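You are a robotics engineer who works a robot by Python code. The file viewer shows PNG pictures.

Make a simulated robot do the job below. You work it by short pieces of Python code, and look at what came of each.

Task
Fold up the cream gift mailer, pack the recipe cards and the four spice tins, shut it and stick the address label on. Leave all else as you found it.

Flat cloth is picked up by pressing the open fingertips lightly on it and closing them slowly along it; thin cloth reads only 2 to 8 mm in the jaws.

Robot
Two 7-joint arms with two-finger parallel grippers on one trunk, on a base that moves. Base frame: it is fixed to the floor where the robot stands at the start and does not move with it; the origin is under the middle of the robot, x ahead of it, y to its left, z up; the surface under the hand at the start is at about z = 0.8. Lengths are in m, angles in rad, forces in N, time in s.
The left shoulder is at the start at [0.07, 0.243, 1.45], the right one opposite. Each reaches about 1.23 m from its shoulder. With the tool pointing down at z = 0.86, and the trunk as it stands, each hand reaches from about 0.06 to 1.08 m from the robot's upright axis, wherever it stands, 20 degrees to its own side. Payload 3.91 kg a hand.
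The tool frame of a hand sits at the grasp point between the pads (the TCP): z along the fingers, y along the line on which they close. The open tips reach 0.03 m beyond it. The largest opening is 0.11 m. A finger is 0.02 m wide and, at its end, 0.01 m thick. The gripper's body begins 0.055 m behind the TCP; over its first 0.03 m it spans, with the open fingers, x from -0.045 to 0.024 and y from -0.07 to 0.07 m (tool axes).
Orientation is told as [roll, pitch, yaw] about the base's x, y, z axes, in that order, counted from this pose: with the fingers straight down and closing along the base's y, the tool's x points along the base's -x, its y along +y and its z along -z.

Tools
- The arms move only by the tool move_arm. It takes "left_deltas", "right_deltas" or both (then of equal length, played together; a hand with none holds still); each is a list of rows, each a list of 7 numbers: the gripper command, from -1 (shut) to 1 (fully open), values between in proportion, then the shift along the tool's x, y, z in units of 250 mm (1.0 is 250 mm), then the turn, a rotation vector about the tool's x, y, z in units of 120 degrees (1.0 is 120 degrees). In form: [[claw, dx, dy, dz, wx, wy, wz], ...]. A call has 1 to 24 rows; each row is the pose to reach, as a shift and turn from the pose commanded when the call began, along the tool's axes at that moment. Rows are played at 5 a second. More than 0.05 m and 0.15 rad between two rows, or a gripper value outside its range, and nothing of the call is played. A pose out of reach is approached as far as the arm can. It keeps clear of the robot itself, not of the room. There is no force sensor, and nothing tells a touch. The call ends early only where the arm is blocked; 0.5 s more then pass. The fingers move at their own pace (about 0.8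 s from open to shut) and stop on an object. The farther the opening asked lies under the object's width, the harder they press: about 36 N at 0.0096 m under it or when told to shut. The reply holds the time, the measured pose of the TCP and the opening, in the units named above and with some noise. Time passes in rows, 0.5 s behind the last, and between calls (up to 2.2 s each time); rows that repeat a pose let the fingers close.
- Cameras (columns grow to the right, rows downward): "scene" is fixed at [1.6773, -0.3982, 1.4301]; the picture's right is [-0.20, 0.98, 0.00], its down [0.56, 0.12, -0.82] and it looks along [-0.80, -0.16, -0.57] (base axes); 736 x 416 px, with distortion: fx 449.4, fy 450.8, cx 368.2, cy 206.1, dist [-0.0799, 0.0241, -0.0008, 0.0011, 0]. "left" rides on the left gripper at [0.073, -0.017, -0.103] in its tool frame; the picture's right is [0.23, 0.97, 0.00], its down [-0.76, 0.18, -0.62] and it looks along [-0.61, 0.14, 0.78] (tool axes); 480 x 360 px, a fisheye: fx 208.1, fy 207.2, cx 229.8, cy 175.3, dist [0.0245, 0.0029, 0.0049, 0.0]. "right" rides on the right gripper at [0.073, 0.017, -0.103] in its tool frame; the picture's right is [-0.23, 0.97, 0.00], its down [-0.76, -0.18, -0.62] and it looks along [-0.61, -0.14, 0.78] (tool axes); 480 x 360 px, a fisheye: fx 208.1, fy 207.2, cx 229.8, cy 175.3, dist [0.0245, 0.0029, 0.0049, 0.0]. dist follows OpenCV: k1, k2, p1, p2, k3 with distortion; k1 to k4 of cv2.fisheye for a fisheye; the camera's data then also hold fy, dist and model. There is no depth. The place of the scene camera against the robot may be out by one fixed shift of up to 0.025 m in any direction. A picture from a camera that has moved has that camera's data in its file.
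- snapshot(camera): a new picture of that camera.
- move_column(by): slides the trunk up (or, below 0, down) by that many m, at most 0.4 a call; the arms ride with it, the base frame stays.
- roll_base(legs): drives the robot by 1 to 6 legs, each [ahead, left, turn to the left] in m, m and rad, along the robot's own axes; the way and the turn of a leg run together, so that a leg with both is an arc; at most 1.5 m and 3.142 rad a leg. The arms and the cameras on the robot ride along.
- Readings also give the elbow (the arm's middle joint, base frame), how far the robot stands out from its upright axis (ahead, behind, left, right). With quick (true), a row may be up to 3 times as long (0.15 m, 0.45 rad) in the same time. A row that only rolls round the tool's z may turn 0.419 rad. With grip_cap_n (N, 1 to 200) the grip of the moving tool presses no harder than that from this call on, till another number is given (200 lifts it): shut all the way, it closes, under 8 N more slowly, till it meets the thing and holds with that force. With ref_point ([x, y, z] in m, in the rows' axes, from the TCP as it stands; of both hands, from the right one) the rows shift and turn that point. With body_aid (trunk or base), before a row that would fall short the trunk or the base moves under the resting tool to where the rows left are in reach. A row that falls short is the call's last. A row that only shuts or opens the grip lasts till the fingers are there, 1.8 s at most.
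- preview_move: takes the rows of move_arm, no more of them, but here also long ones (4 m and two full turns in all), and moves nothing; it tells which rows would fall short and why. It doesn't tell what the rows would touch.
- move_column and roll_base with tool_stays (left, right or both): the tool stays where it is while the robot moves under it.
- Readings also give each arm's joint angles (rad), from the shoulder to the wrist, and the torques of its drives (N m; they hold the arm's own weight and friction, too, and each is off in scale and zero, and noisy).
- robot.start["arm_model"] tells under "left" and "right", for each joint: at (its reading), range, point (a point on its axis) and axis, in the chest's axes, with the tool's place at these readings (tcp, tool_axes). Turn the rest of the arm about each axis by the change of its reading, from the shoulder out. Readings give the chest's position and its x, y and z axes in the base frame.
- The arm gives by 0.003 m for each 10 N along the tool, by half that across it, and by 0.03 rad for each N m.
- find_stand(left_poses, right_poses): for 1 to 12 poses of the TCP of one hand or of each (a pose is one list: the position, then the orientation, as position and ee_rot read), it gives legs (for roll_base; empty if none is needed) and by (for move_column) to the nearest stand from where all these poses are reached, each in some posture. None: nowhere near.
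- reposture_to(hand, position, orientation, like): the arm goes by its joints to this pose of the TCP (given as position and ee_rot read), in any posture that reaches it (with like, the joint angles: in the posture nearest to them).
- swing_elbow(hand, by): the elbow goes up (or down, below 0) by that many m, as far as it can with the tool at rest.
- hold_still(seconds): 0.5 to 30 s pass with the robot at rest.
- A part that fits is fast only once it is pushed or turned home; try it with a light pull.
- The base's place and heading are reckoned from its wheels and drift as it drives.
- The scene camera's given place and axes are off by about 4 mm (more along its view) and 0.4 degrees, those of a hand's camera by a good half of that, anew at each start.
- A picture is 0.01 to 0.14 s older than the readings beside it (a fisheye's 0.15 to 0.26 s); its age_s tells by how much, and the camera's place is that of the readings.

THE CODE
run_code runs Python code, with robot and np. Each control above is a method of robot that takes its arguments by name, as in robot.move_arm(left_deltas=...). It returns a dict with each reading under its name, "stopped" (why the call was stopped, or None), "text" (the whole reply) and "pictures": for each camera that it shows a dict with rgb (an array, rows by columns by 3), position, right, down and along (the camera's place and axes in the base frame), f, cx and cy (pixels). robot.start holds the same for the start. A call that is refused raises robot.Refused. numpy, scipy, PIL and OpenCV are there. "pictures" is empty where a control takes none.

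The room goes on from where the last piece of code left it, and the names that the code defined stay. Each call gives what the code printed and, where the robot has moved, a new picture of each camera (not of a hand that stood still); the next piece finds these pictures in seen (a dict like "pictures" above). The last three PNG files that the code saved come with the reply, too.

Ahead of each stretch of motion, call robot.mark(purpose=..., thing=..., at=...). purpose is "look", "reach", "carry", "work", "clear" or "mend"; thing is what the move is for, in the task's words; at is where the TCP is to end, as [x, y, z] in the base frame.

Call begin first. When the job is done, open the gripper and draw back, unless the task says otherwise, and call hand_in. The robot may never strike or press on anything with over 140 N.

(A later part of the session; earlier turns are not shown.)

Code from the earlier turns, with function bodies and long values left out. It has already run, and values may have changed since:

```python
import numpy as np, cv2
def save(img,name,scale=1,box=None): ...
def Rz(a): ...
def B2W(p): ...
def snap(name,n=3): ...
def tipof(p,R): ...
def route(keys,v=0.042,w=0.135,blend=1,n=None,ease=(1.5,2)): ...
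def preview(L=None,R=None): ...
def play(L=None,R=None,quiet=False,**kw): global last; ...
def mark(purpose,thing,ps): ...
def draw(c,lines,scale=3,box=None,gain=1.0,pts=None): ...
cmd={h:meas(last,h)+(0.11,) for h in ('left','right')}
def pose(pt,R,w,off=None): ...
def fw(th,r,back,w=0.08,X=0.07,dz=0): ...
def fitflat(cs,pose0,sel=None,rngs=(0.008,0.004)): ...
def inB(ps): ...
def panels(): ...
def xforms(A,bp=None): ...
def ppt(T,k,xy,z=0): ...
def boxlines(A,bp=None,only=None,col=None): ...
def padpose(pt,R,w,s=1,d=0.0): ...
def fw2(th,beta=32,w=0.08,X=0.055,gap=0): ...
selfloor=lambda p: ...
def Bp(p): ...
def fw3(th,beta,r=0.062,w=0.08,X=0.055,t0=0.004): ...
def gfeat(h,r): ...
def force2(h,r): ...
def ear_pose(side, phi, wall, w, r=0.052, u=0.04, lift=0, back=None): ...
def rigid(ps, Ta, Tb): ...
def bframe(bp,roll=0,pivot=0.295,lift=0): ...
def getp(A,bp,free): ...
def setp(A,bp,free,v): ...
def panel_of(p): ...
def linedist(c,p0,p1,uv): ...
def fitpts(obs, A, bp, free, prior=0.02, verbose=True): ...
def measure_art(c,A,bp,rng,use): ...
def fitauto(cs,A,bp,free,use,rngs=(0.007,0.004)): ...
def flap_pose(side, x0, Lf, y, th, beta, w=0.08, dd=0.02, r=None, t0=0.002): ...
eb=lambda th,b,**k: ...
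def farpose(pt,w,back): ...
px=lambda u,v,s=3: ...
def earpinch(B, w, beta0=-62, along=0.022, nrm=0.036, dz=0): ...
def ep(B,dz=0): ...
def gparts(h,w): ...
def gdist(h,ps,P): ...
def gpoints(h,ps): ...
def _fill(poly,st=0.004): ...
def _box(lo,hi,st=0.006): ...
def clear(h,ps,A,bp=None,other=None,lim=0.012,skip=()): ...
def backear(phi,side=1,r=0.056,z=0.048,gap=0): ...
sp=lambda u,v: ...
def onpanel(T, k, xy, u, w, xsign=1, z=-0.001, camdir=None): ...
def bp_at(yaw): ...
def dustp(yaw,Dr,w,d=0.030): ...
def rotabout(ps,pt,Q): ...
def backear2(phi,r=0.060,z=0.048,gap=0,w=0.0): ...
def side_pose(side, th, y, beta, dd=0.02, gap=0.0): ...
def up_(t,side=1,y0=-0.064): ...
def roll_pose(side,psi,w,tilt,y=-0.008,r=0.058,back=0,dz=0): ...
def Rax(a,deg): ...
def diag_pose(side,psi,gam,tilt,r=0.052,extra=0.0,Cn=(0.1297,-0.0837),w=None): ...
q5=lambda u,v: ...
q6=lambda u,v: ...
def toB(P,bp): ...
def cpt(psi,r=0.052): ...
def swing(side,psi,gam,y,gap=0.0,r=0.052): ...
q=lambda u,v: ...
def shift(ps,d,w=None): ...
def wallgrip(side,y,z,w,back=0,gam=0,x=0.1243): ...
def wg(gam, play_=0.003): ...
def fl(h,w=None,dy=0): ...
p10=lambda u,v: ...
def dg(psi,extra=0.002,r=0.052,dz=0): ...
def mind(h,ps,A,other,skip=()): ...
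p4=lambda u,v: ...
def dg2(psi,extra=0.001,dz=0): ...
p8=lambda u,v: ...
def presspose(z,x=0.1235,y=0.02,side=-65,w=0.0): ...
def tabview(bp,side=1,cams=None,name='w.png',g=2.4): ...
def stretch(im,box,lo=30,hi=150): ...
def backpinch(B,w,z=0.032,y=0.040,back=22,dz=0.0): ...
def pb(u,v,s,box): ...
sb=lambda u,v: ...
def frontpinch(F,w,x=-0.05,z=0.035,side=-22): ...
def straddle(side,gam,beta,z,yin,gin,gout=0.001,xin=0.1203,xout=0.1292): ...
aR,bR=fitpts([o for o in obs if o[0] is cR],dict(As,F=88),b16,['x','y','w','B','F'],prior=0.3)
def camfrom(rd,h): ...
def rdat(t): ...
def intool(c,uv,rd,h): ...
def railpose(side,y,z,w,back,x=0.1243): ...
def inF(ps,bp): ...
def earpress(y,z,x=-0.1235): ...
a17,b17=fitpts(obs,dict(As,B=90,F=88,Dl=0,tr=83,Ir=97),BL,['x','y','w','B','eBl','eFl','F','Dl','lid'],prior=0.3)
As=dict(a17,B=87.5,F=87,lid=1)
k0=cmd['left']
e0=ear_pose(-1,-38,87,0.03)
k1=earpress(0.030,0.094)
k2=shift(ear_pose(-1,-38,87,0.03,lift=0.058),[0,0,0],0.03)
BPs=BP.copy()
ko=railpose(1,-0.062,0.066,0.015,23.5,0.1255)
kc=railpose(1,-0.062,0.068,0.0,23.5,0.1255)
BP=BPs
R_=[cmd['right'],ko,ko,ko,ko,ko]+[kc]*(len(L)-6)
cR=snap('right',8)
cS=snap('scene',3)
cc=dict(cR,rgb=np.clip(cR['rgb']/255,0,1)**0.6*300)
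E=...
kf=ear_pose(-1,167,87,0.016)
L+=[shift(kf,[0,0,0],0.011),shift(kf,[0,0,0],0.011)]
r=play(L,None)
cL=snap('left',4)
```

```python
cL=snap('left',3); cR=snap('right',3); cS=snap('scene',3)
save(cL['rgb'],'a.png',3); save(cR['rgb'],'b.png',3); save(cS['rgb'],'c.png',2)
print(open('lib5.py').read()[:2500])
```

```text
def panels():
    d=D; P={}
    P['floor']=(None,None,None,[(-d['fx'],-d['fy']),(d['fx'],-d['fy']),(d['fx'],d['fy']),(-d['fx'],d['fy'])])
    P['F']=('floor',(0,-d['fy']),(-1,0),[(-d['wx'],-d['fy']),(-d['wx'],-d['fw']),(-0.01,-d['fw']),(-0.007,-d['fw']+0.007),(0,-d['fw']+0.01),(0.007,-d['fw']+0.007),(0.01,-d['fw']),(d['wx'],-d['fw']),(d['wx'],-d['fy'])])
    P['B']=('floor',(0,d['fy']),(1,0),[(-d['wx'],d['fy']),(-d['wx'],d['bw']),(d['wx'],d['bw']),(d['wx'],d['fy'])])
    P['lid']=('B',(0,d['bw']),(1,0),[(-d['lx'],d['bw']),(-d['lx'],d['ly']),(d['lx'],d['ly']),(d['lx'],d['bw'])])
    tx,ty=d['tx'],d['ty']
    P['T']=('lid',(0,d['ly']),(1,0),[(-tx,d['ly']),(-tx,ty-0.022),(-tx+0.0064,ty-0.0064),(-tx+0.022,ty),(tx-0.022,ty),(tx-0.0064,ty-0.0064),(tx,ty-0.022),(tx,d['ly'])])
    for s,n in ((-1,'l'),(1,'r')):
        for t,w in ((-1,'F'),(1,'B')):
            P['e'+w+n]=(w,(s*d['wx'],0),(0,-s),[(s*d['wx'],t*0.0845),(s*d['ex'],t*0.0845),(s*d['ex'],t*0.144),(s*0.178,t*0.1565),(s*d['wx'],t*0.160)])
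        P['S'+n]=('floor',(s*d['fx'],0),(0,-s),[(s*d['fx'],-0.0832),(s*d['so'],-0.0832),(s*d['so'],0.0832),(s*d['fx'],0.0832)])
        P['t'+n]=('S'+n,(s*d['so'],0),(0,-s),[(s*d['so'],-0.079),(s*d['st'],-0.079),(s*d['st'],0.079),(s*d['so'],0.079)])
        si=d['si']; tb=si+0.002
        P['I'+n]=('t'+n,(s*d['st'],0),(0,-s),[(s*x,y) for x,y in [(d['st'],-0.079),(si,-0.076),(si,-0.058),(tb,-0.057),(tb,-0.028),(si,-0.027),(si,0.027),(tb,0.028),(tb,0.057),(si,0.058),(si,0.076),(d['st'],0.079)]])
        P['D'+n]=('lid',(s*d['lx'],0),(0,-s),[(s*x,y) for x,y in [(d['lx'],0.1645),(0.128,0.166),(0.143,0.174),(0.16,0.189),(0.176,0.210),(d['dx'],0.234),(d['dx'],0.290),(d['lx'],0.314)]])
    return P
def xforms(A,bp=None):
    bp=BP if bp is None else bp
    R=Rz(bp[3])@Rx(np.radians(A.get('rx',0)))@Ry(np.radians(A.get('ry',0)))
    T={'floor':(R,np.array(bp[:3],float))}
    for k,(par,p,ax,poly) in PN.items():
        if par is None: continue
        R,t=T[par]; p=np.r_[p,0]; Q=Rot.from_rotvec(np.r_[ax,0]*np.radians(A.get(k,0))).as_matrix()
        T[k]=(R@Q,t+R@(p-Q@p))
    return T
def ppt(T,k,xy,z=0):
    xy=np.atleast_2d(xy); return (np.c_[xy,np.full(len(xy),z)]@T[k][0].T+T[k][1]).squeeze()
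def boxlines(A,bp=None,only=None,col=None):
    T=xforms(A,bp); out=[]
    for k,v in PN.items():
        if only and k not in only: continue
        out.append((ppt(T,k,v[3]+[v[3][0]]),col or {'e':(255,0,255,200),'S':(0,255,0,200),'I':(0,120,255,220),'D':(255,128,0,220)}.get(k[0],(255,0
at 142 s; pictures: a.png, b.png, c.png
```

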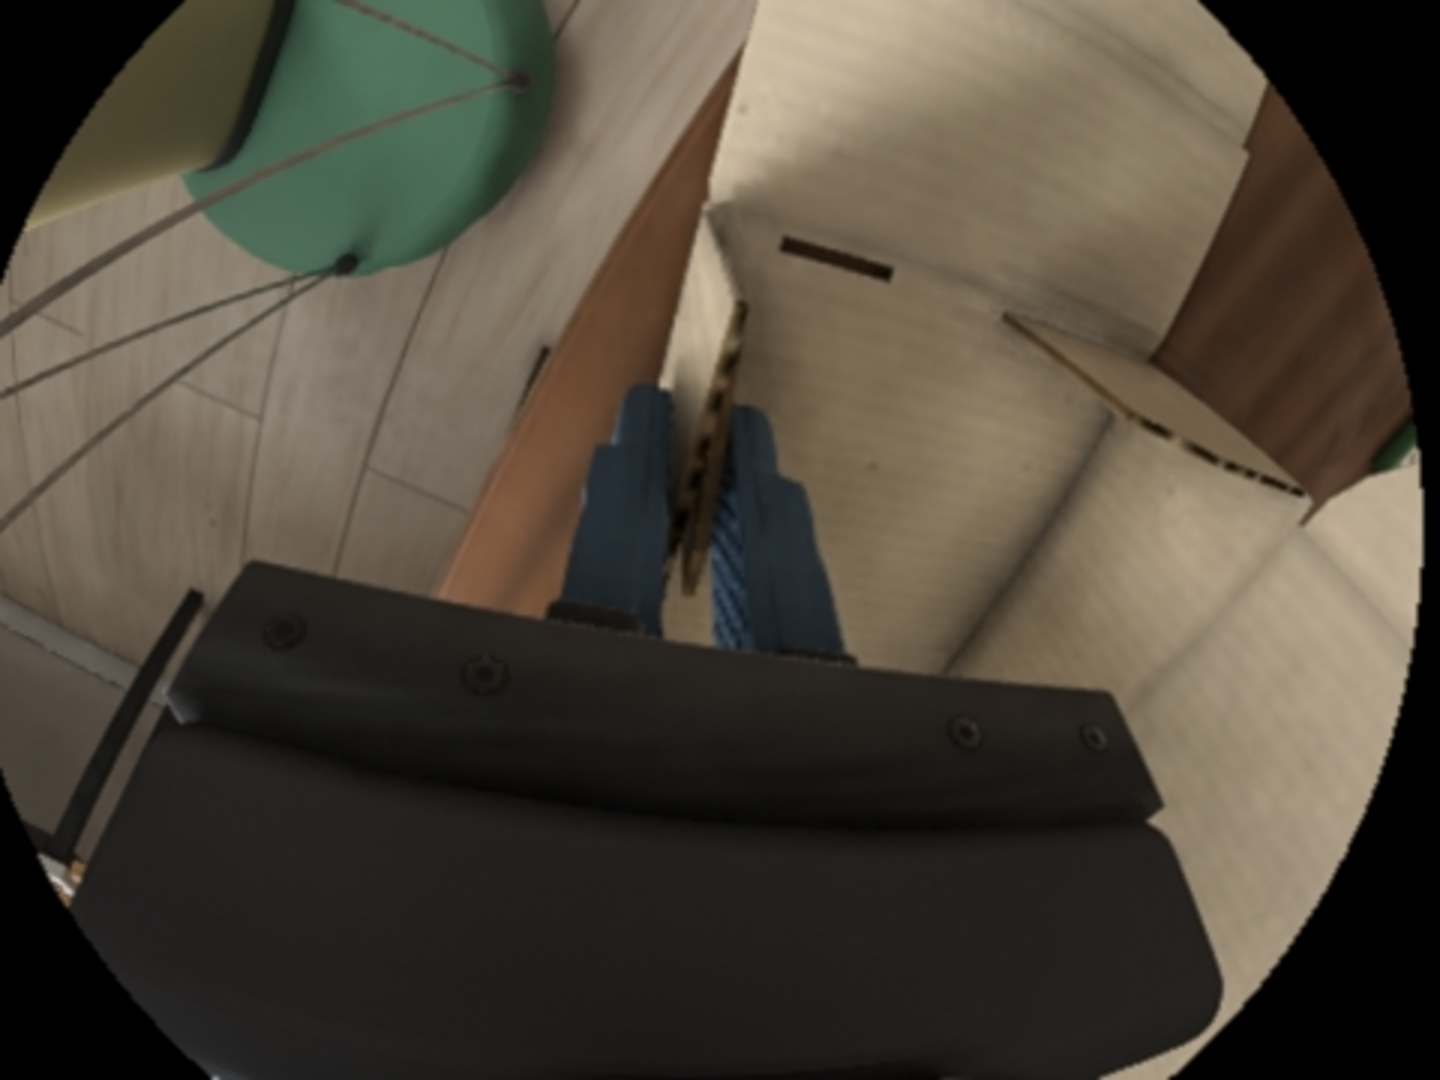

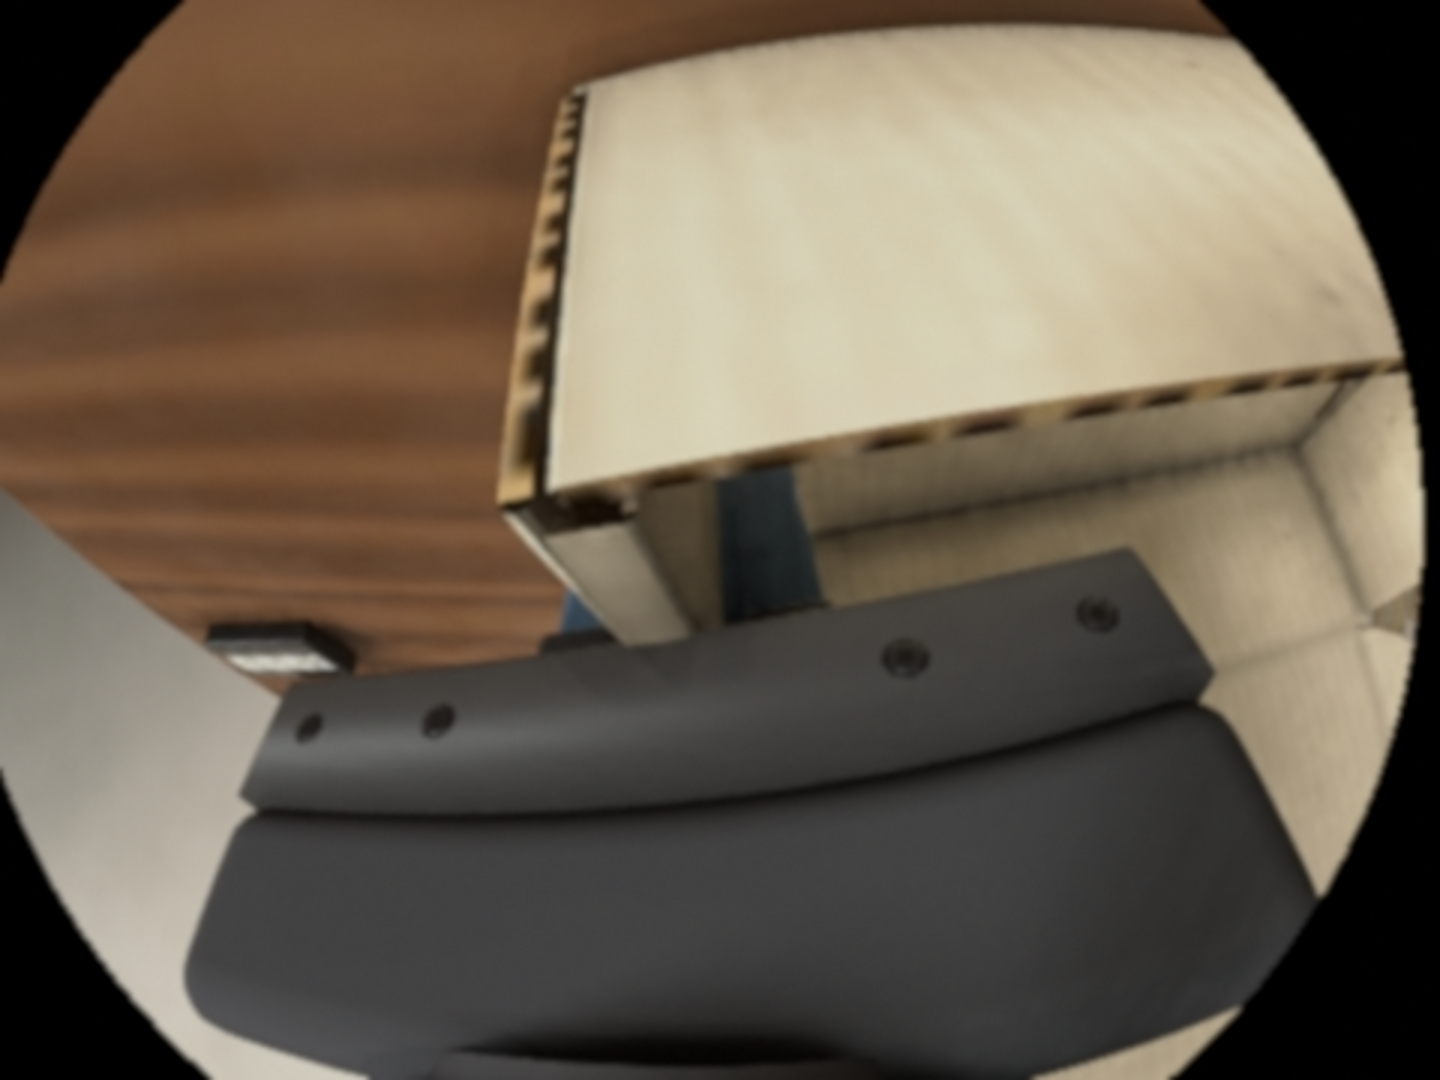

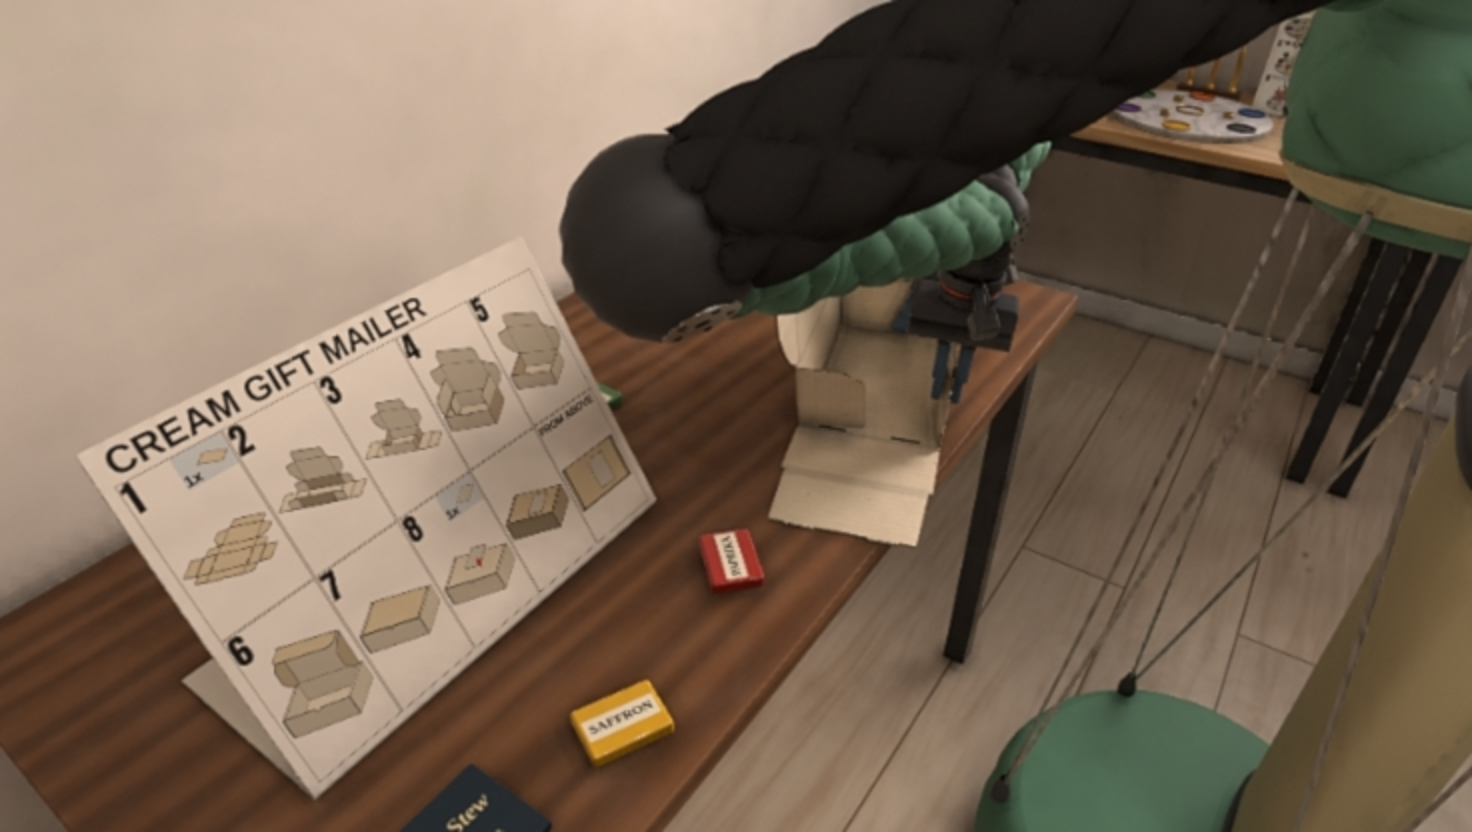

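```python
print(BP,As); print({h:(np.round(cmd[h][0],4),cmd[h][2]) for h in cmd})
obs=[(cL,'floor',(-0.1216,-0.059),px(782,244)),(cL,'floor',(-0.1216,-0.026),px(892,273)),(cL,'Sl',(-0.208,0.0832),px(1247,149)),
     (cL,'Sl',((-0.13,-0.0832),(-0.2,-0.0832)),px(722,130)),(cL,'Sl',((-0.13,-0.0832),(-0.2,-0.0832)),px(748,40)),
     (cL,'Sl',((-0.13,0.0832),(-0.2,0.0832)),px(1195,283)),(cL,'Sl',(-0.1279,0.0832),px(1152,358))]
a,b=fitpts(obs,As,BP,['x','y','w'])
A2=dict(As,eFl=172)
save(draw(cL,boxlines(A2,b)+fl('left'),3),'a.png')
save(draw(cS,boxlines(A2,b),5,(340,110,560,310)),'c.png')
save(draw(cR,boxlines(A2,b)+fl('right'),3),'b.png')
```

```text
[-0.0075 -0.0535  0.002   0.37  ] {'F': 87, 'eFr': 90, 'eFl': -23.261544300355304, 'eBl': 92.5565192641939, 'B': 87.5, 'eBr': 90, 'Dr': 0, 'ry': 0, 'rx': 0, 'lid': 1, 'Sr': 90, 'tr': 83, 'Ir': 97, 'Dl': 4.251974569510616}
{'left': (array([-0.0506, -0.1548,  0.0702]), 0.011), 'right': (array([ 0.1167, -0.02  ,  0.0254]), 0.0)}
res [ 0.5 -0.2  0.2  0.5  1.1  2.2  0.8  1.5  0.4  1.3 -0.3] [-0.0063 -0.0567  0.002   0.3796] {'F': 87, 'eFr': 90, 'eFl': -23.3, 'eBl': 92.6, 'B': 87.5, 'eBr': 90, 'Dr': 0, 'ry': 0, 'rx': 0, 'lid': 1, 'Sr': 90, 'tr': 83, 'Ir': 97, 'Dl': 4.3}
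at 142 s; pictures: a.png, c.png, b.png
```

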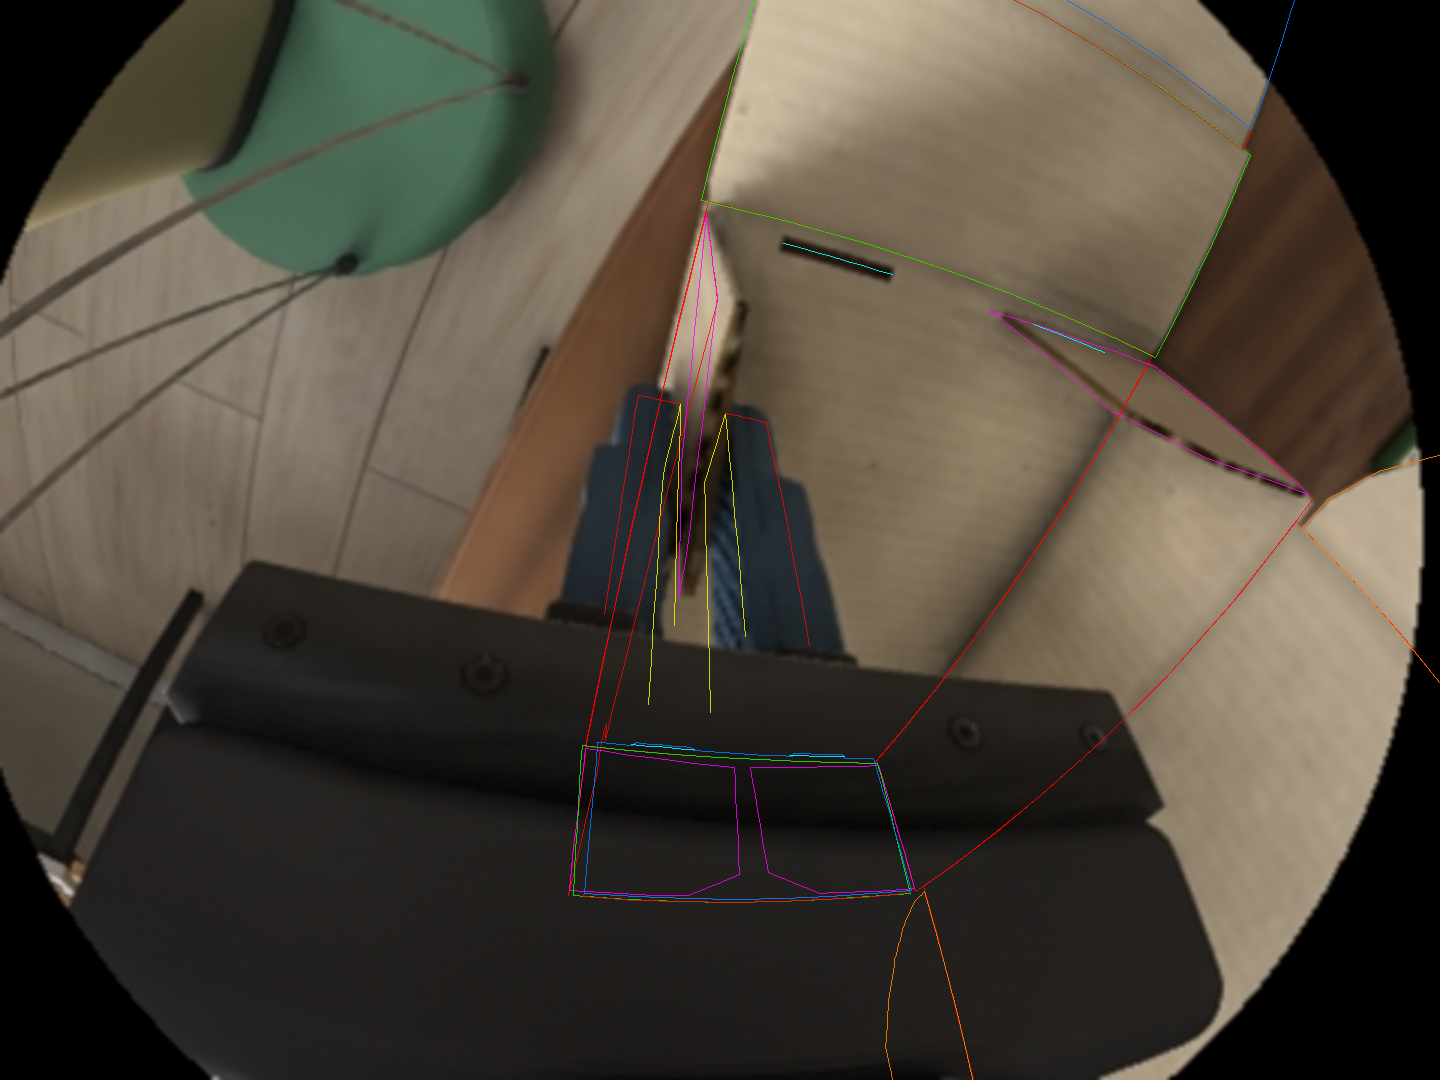

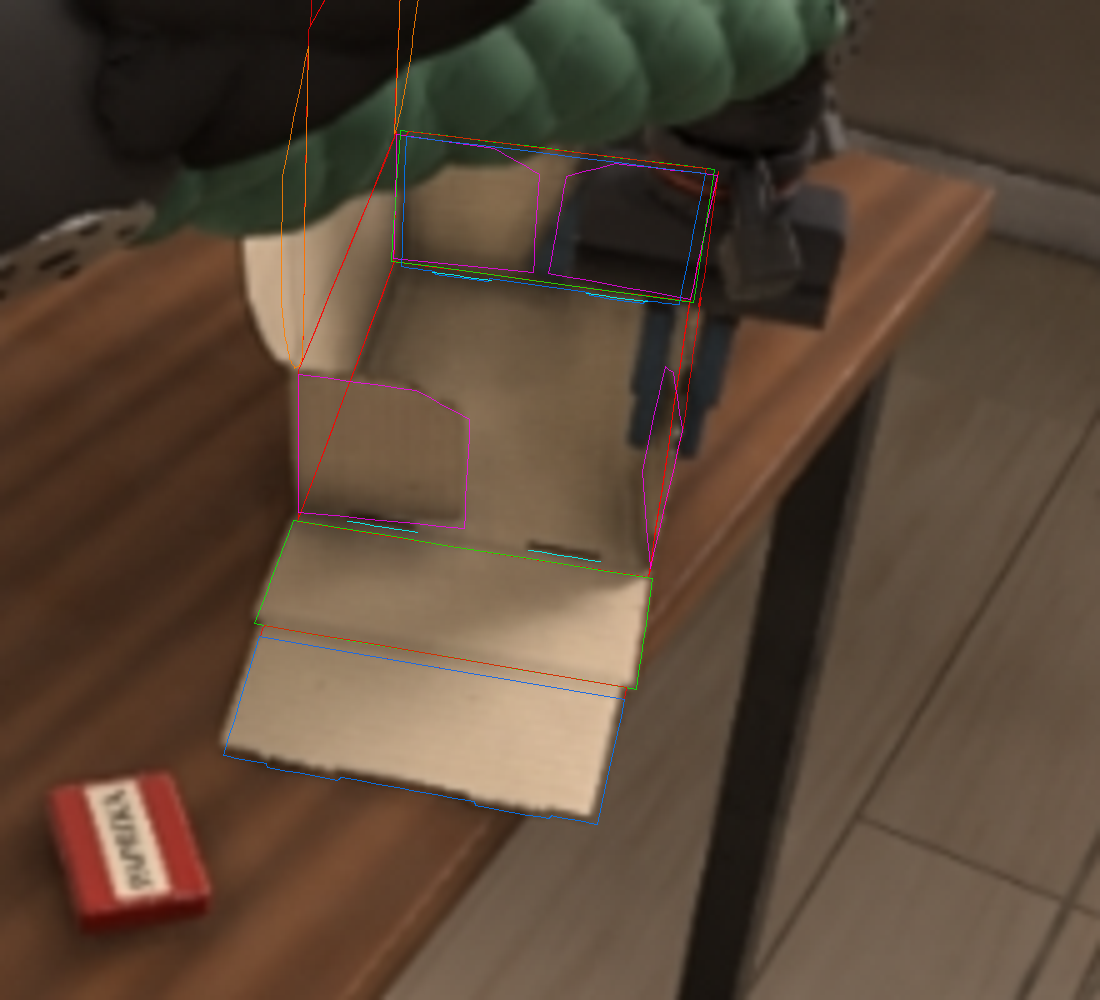

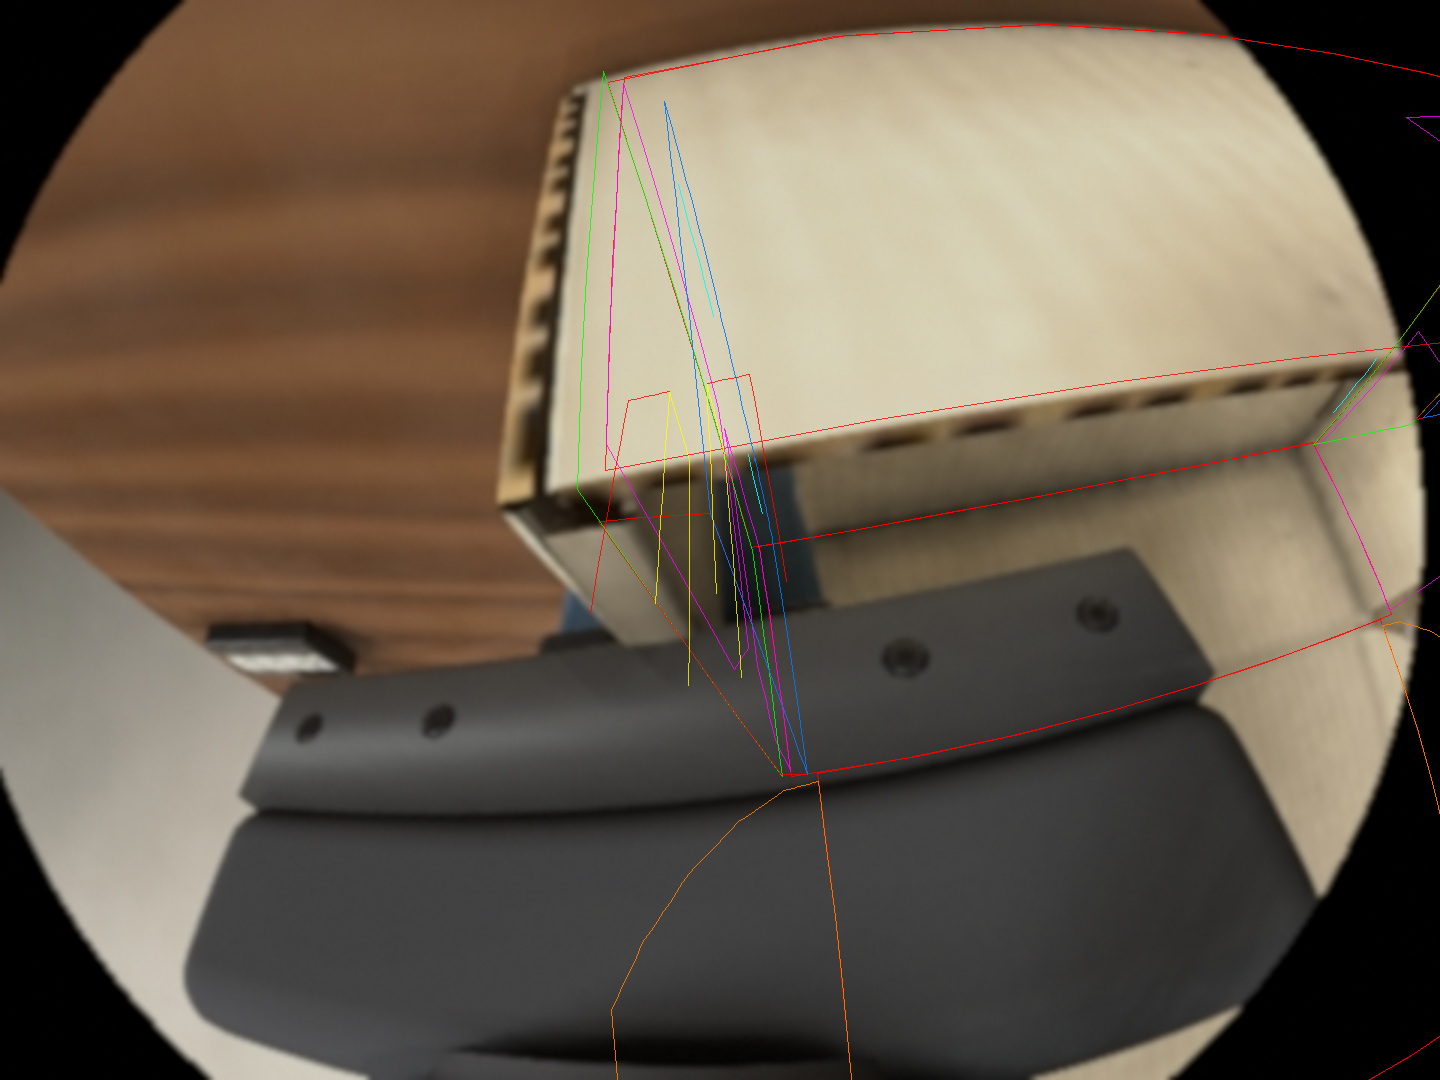

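```python
BP=b.copy()
c0=cmd['left']; Rb=Rz(BP[3])
print(toB(tipof(c0[0],c0[1]),BP))
k1=shift(c0,Rb@[0,0.008,0.004],0.032); k2=shift(c0,Rb@[-0.002,0.012,0.050],0.040); k3=shift(c0,Rb@[-0.015,0.008,0.070],0.036)
L=route([c0,k1,k2,k3],v=0.025)
print(len(L)); preview(L)
mark('clear','cream gift mailer: left front ear',L[-1])
play(L)
cL=snap('left',3); cS=snap('scene',3)
As=dict(As,eFl=90)
save(draw(cL,boxlines(As,BP),3),'a.png'); save(draw(cS,boxlines(As,BP),5,(340,110,560,310)),'c.png')
```

```text
[[-0.0775 -0.0732  0.0403]]
6
every row is in reach
left tip [-0.0674 -0.1549  0.1122] err mm [ 0.8 -3.4 -0. ] rot [0.1 0.1 0.4] w 0.0368 elb [-0.55 -0.17  0.44] 
   q [1.079, 0.77, -1.868, 2.332, 0.808, -1.415, 0.454] tq [41.52, 1.52, 17.99, 18.47, 0.41, -0.61, -0.26]
right tip [ 0.1141 -0.0096  0.0111] err mm [ 1.1  0.9 11.8] rot [-1.7 -1.2 -0.1] w 0.0088 elb [ 0.6  -0.1   0.41] 
   q [1.033, 0.693, -1.908, 2.039, 0.449, -1.112, 1.368] tq [23.82, 11.67, 1.7, 0.14, -0.94, -0.17, -0.03]
t 143.8 stopped None chest [ 0.062 -0.56   0.65 ] {"left joints allow a turn about the tool's z of": [3.84, -3.491]}
at 144 s; pictures: scene, left, a.png, c.png
```

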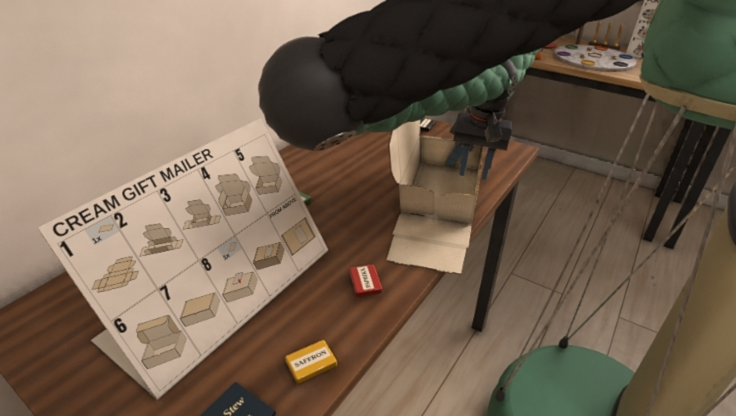

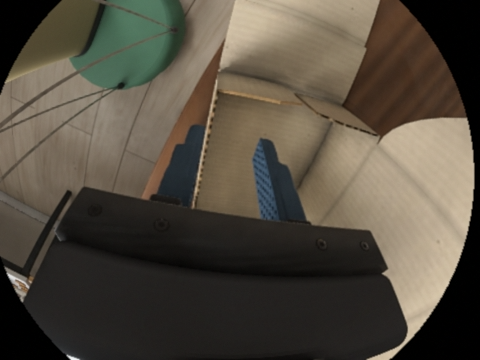

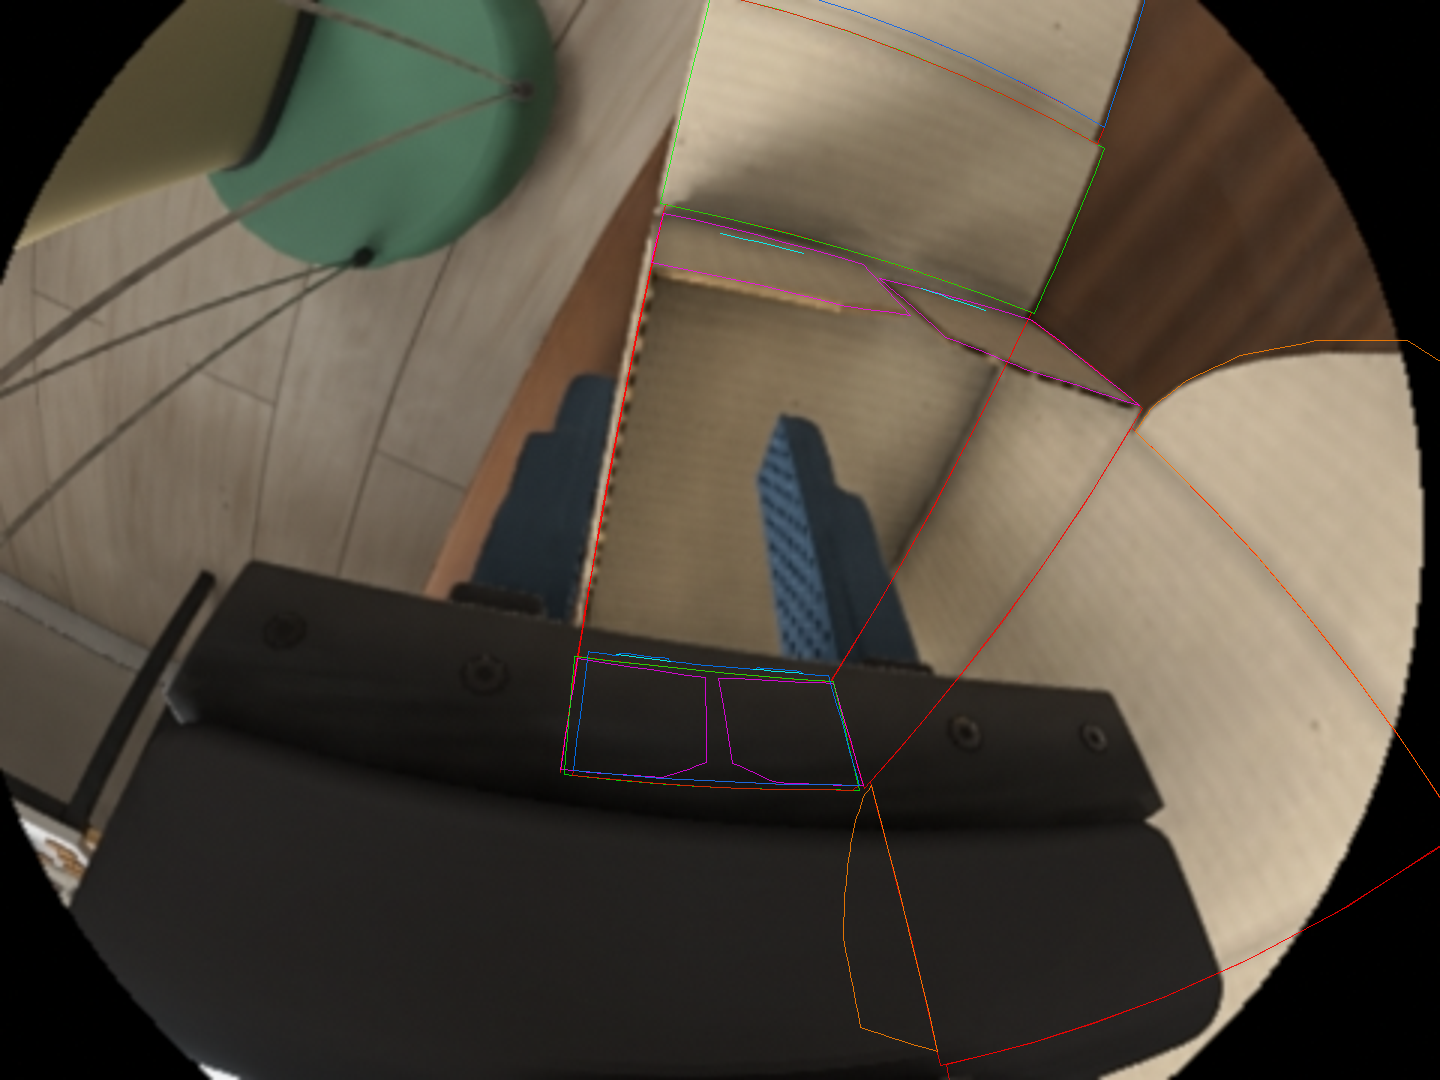

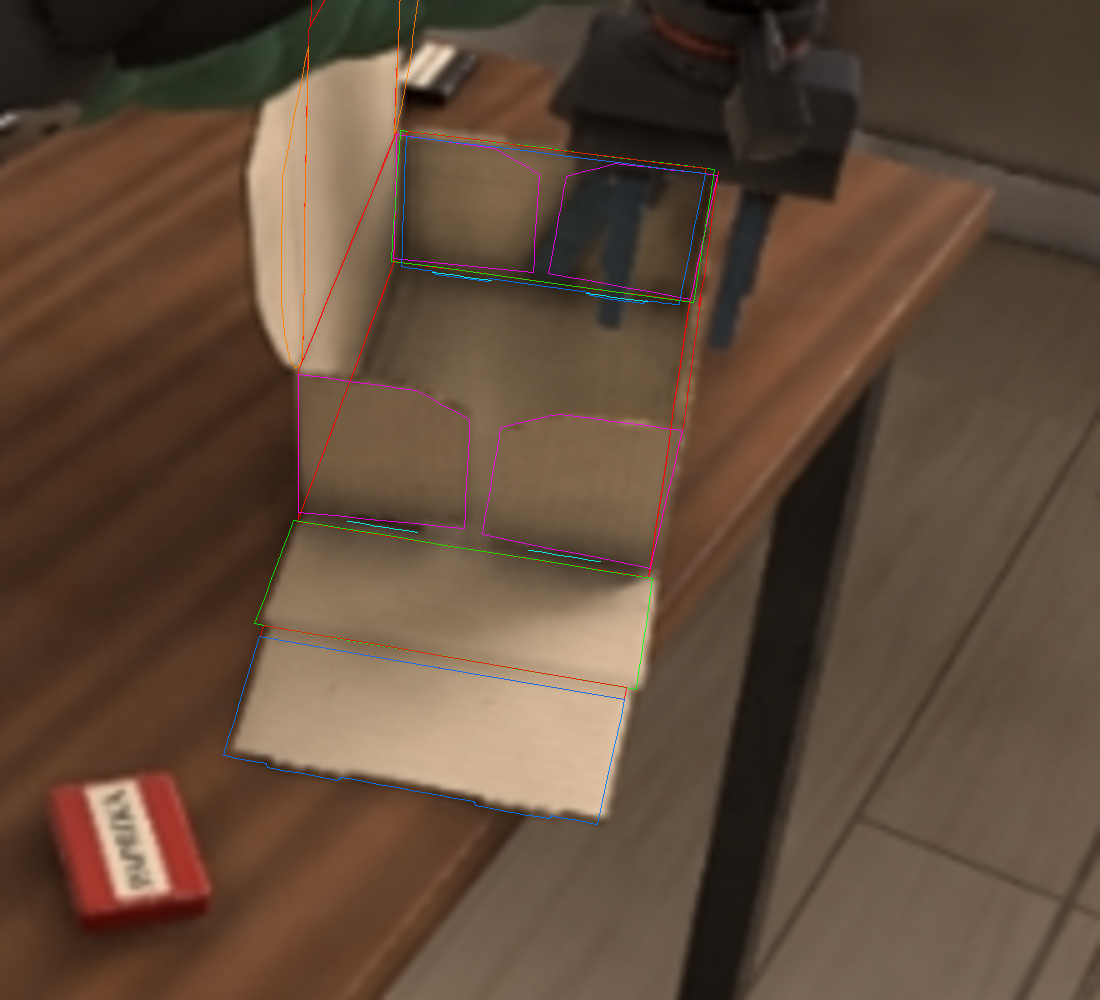

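```python
obs=[(cL,'Sl',(-0.208,0.0832),px(1098,146)),
     (cL,'Sl',((-0.13,-0.0832),(-0.2,-0.0832)),px(678,120)),(cL,'Sl',((-0.13,-0.0832),(-0.2,-0.0832)),px(700,25)),
     (cL,'Sl',((-0.13,0.0832),(-0.2,0.0832)),px(1064,232)),(cL,'Sl',(-0.1279,0.0832),px(1027,313)),
     (cL,'B',(-0.1251,0.162),px(1138,408)),(cL,'F',(-0.1251,-0.162),px(649,270)),
     (cL,'eFl',(-0.178,-0.1565),px(840,308)),(cL,'eBl',(-0.178,0.1565),px(947,340)),(cL,'eBl',(-0.2024,0.144),px(884,283)),
     (cL,'Dl',((-0.189,0.234),(-0.189,0.29)),px(1380,353)),(cL,'Dl',(-0.143,0.174),px(1188,383)),
     (cS,'Dl',((-0.189,0.234),(-0.189,0.29)),pb(247,170,5,(340,110))),(cS,'Dl',((-0.16,0.189),(-0.176,0.21)),pb(258,315,5,(340,110)))]
a,b=fitpts(obs,As,BP,['x','y','w','F','B','eFl','eBl','Dl','lid'])
save(draw(cL,boxlines(a,b),3),'a.png'); save(draw(cS,boxlines(a,b),5,(340,110,560,310)),'c.png')
```

```text
res [  0.6   0.7   1.5   1.2  -0.5   0.9   0.4 -11.4  -4.   -0.3  -0.1   0.4   0.1   6.2  -0.7   1.5   6.6  -0.9  -7.3  -1.2  -0.2   0.4] [-0.0045 -0.058   0.002   0.3823] {'F': 88.3, 'eFr': 90, 'eFl': 89.8, 'eBl': 90.8, 'B': 99.7, 'eBr': 90, 'Dr': 0, 'ry': 0, 'rx': 0, 'lid': -12.2, 'Sr': 90, 'tr': 83, 'Ir': 97, 'Dl': -22.3}
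at 144 s; pictures: a.png, c.png
```

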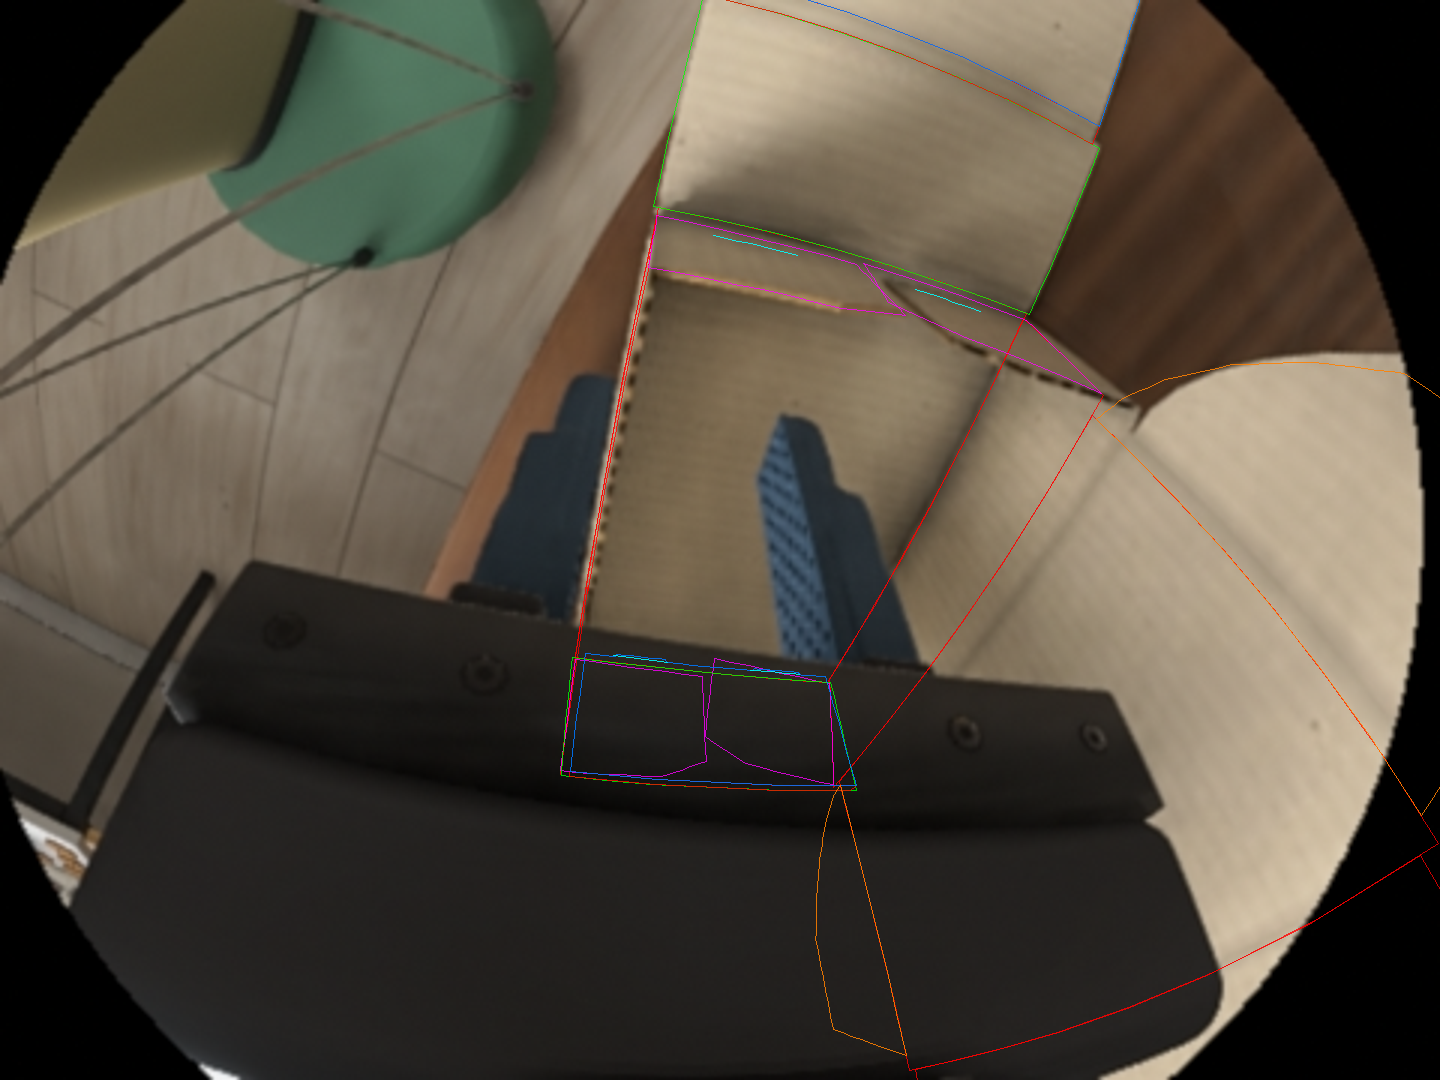

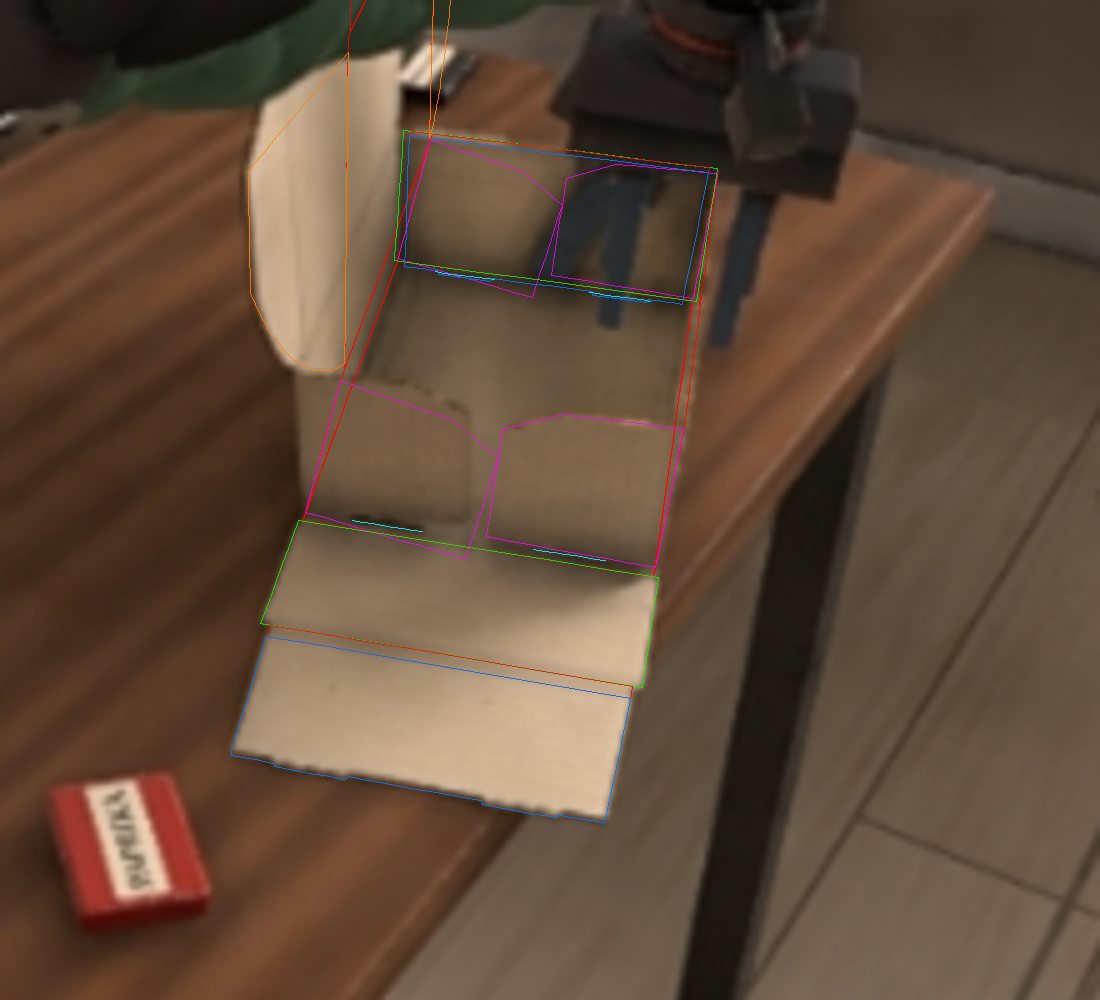

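```python
obs2=obs[:8]+[obs[8],(cL,'eBl',(-0.2024,0.0845),px(884,283)),obs[10],obs[12]]
a,b=fitpts(obs[:9]+[obs[10],obs[12]],As,BP,['x','y','w','F','B','eFl','eBl','Dl','lid'],prior=0.1)
save(draw(cL,boxlines(a,b),3),'a.png'); save(draw(cS,boxlines(a,b),5,(340,110,560,310)),'c.png')
```

```text
res [  0.6   1.    1.5   1.1  -0.5   0.8   0.7 -13.3  -4.5  -0.3  -0.1   0.4   0.1   3.    0.4   0.1  -0. ] [-0.0042 -0.0582  0.002   0.3803] {'F': 88.3, 'eFr': 90, 'eFl': 89.7, 'eBl': 93.3, 'B': 101.3, 'eBr': 90, 'Dr': 0, 'ry': 0, 'rx': 0, 'lid': -16.1, 'Sr': 90, 'tr': 83, 'Ir': 97, 'Dl': -19.9}
at 144 s; pictures: a.png, c.png
```

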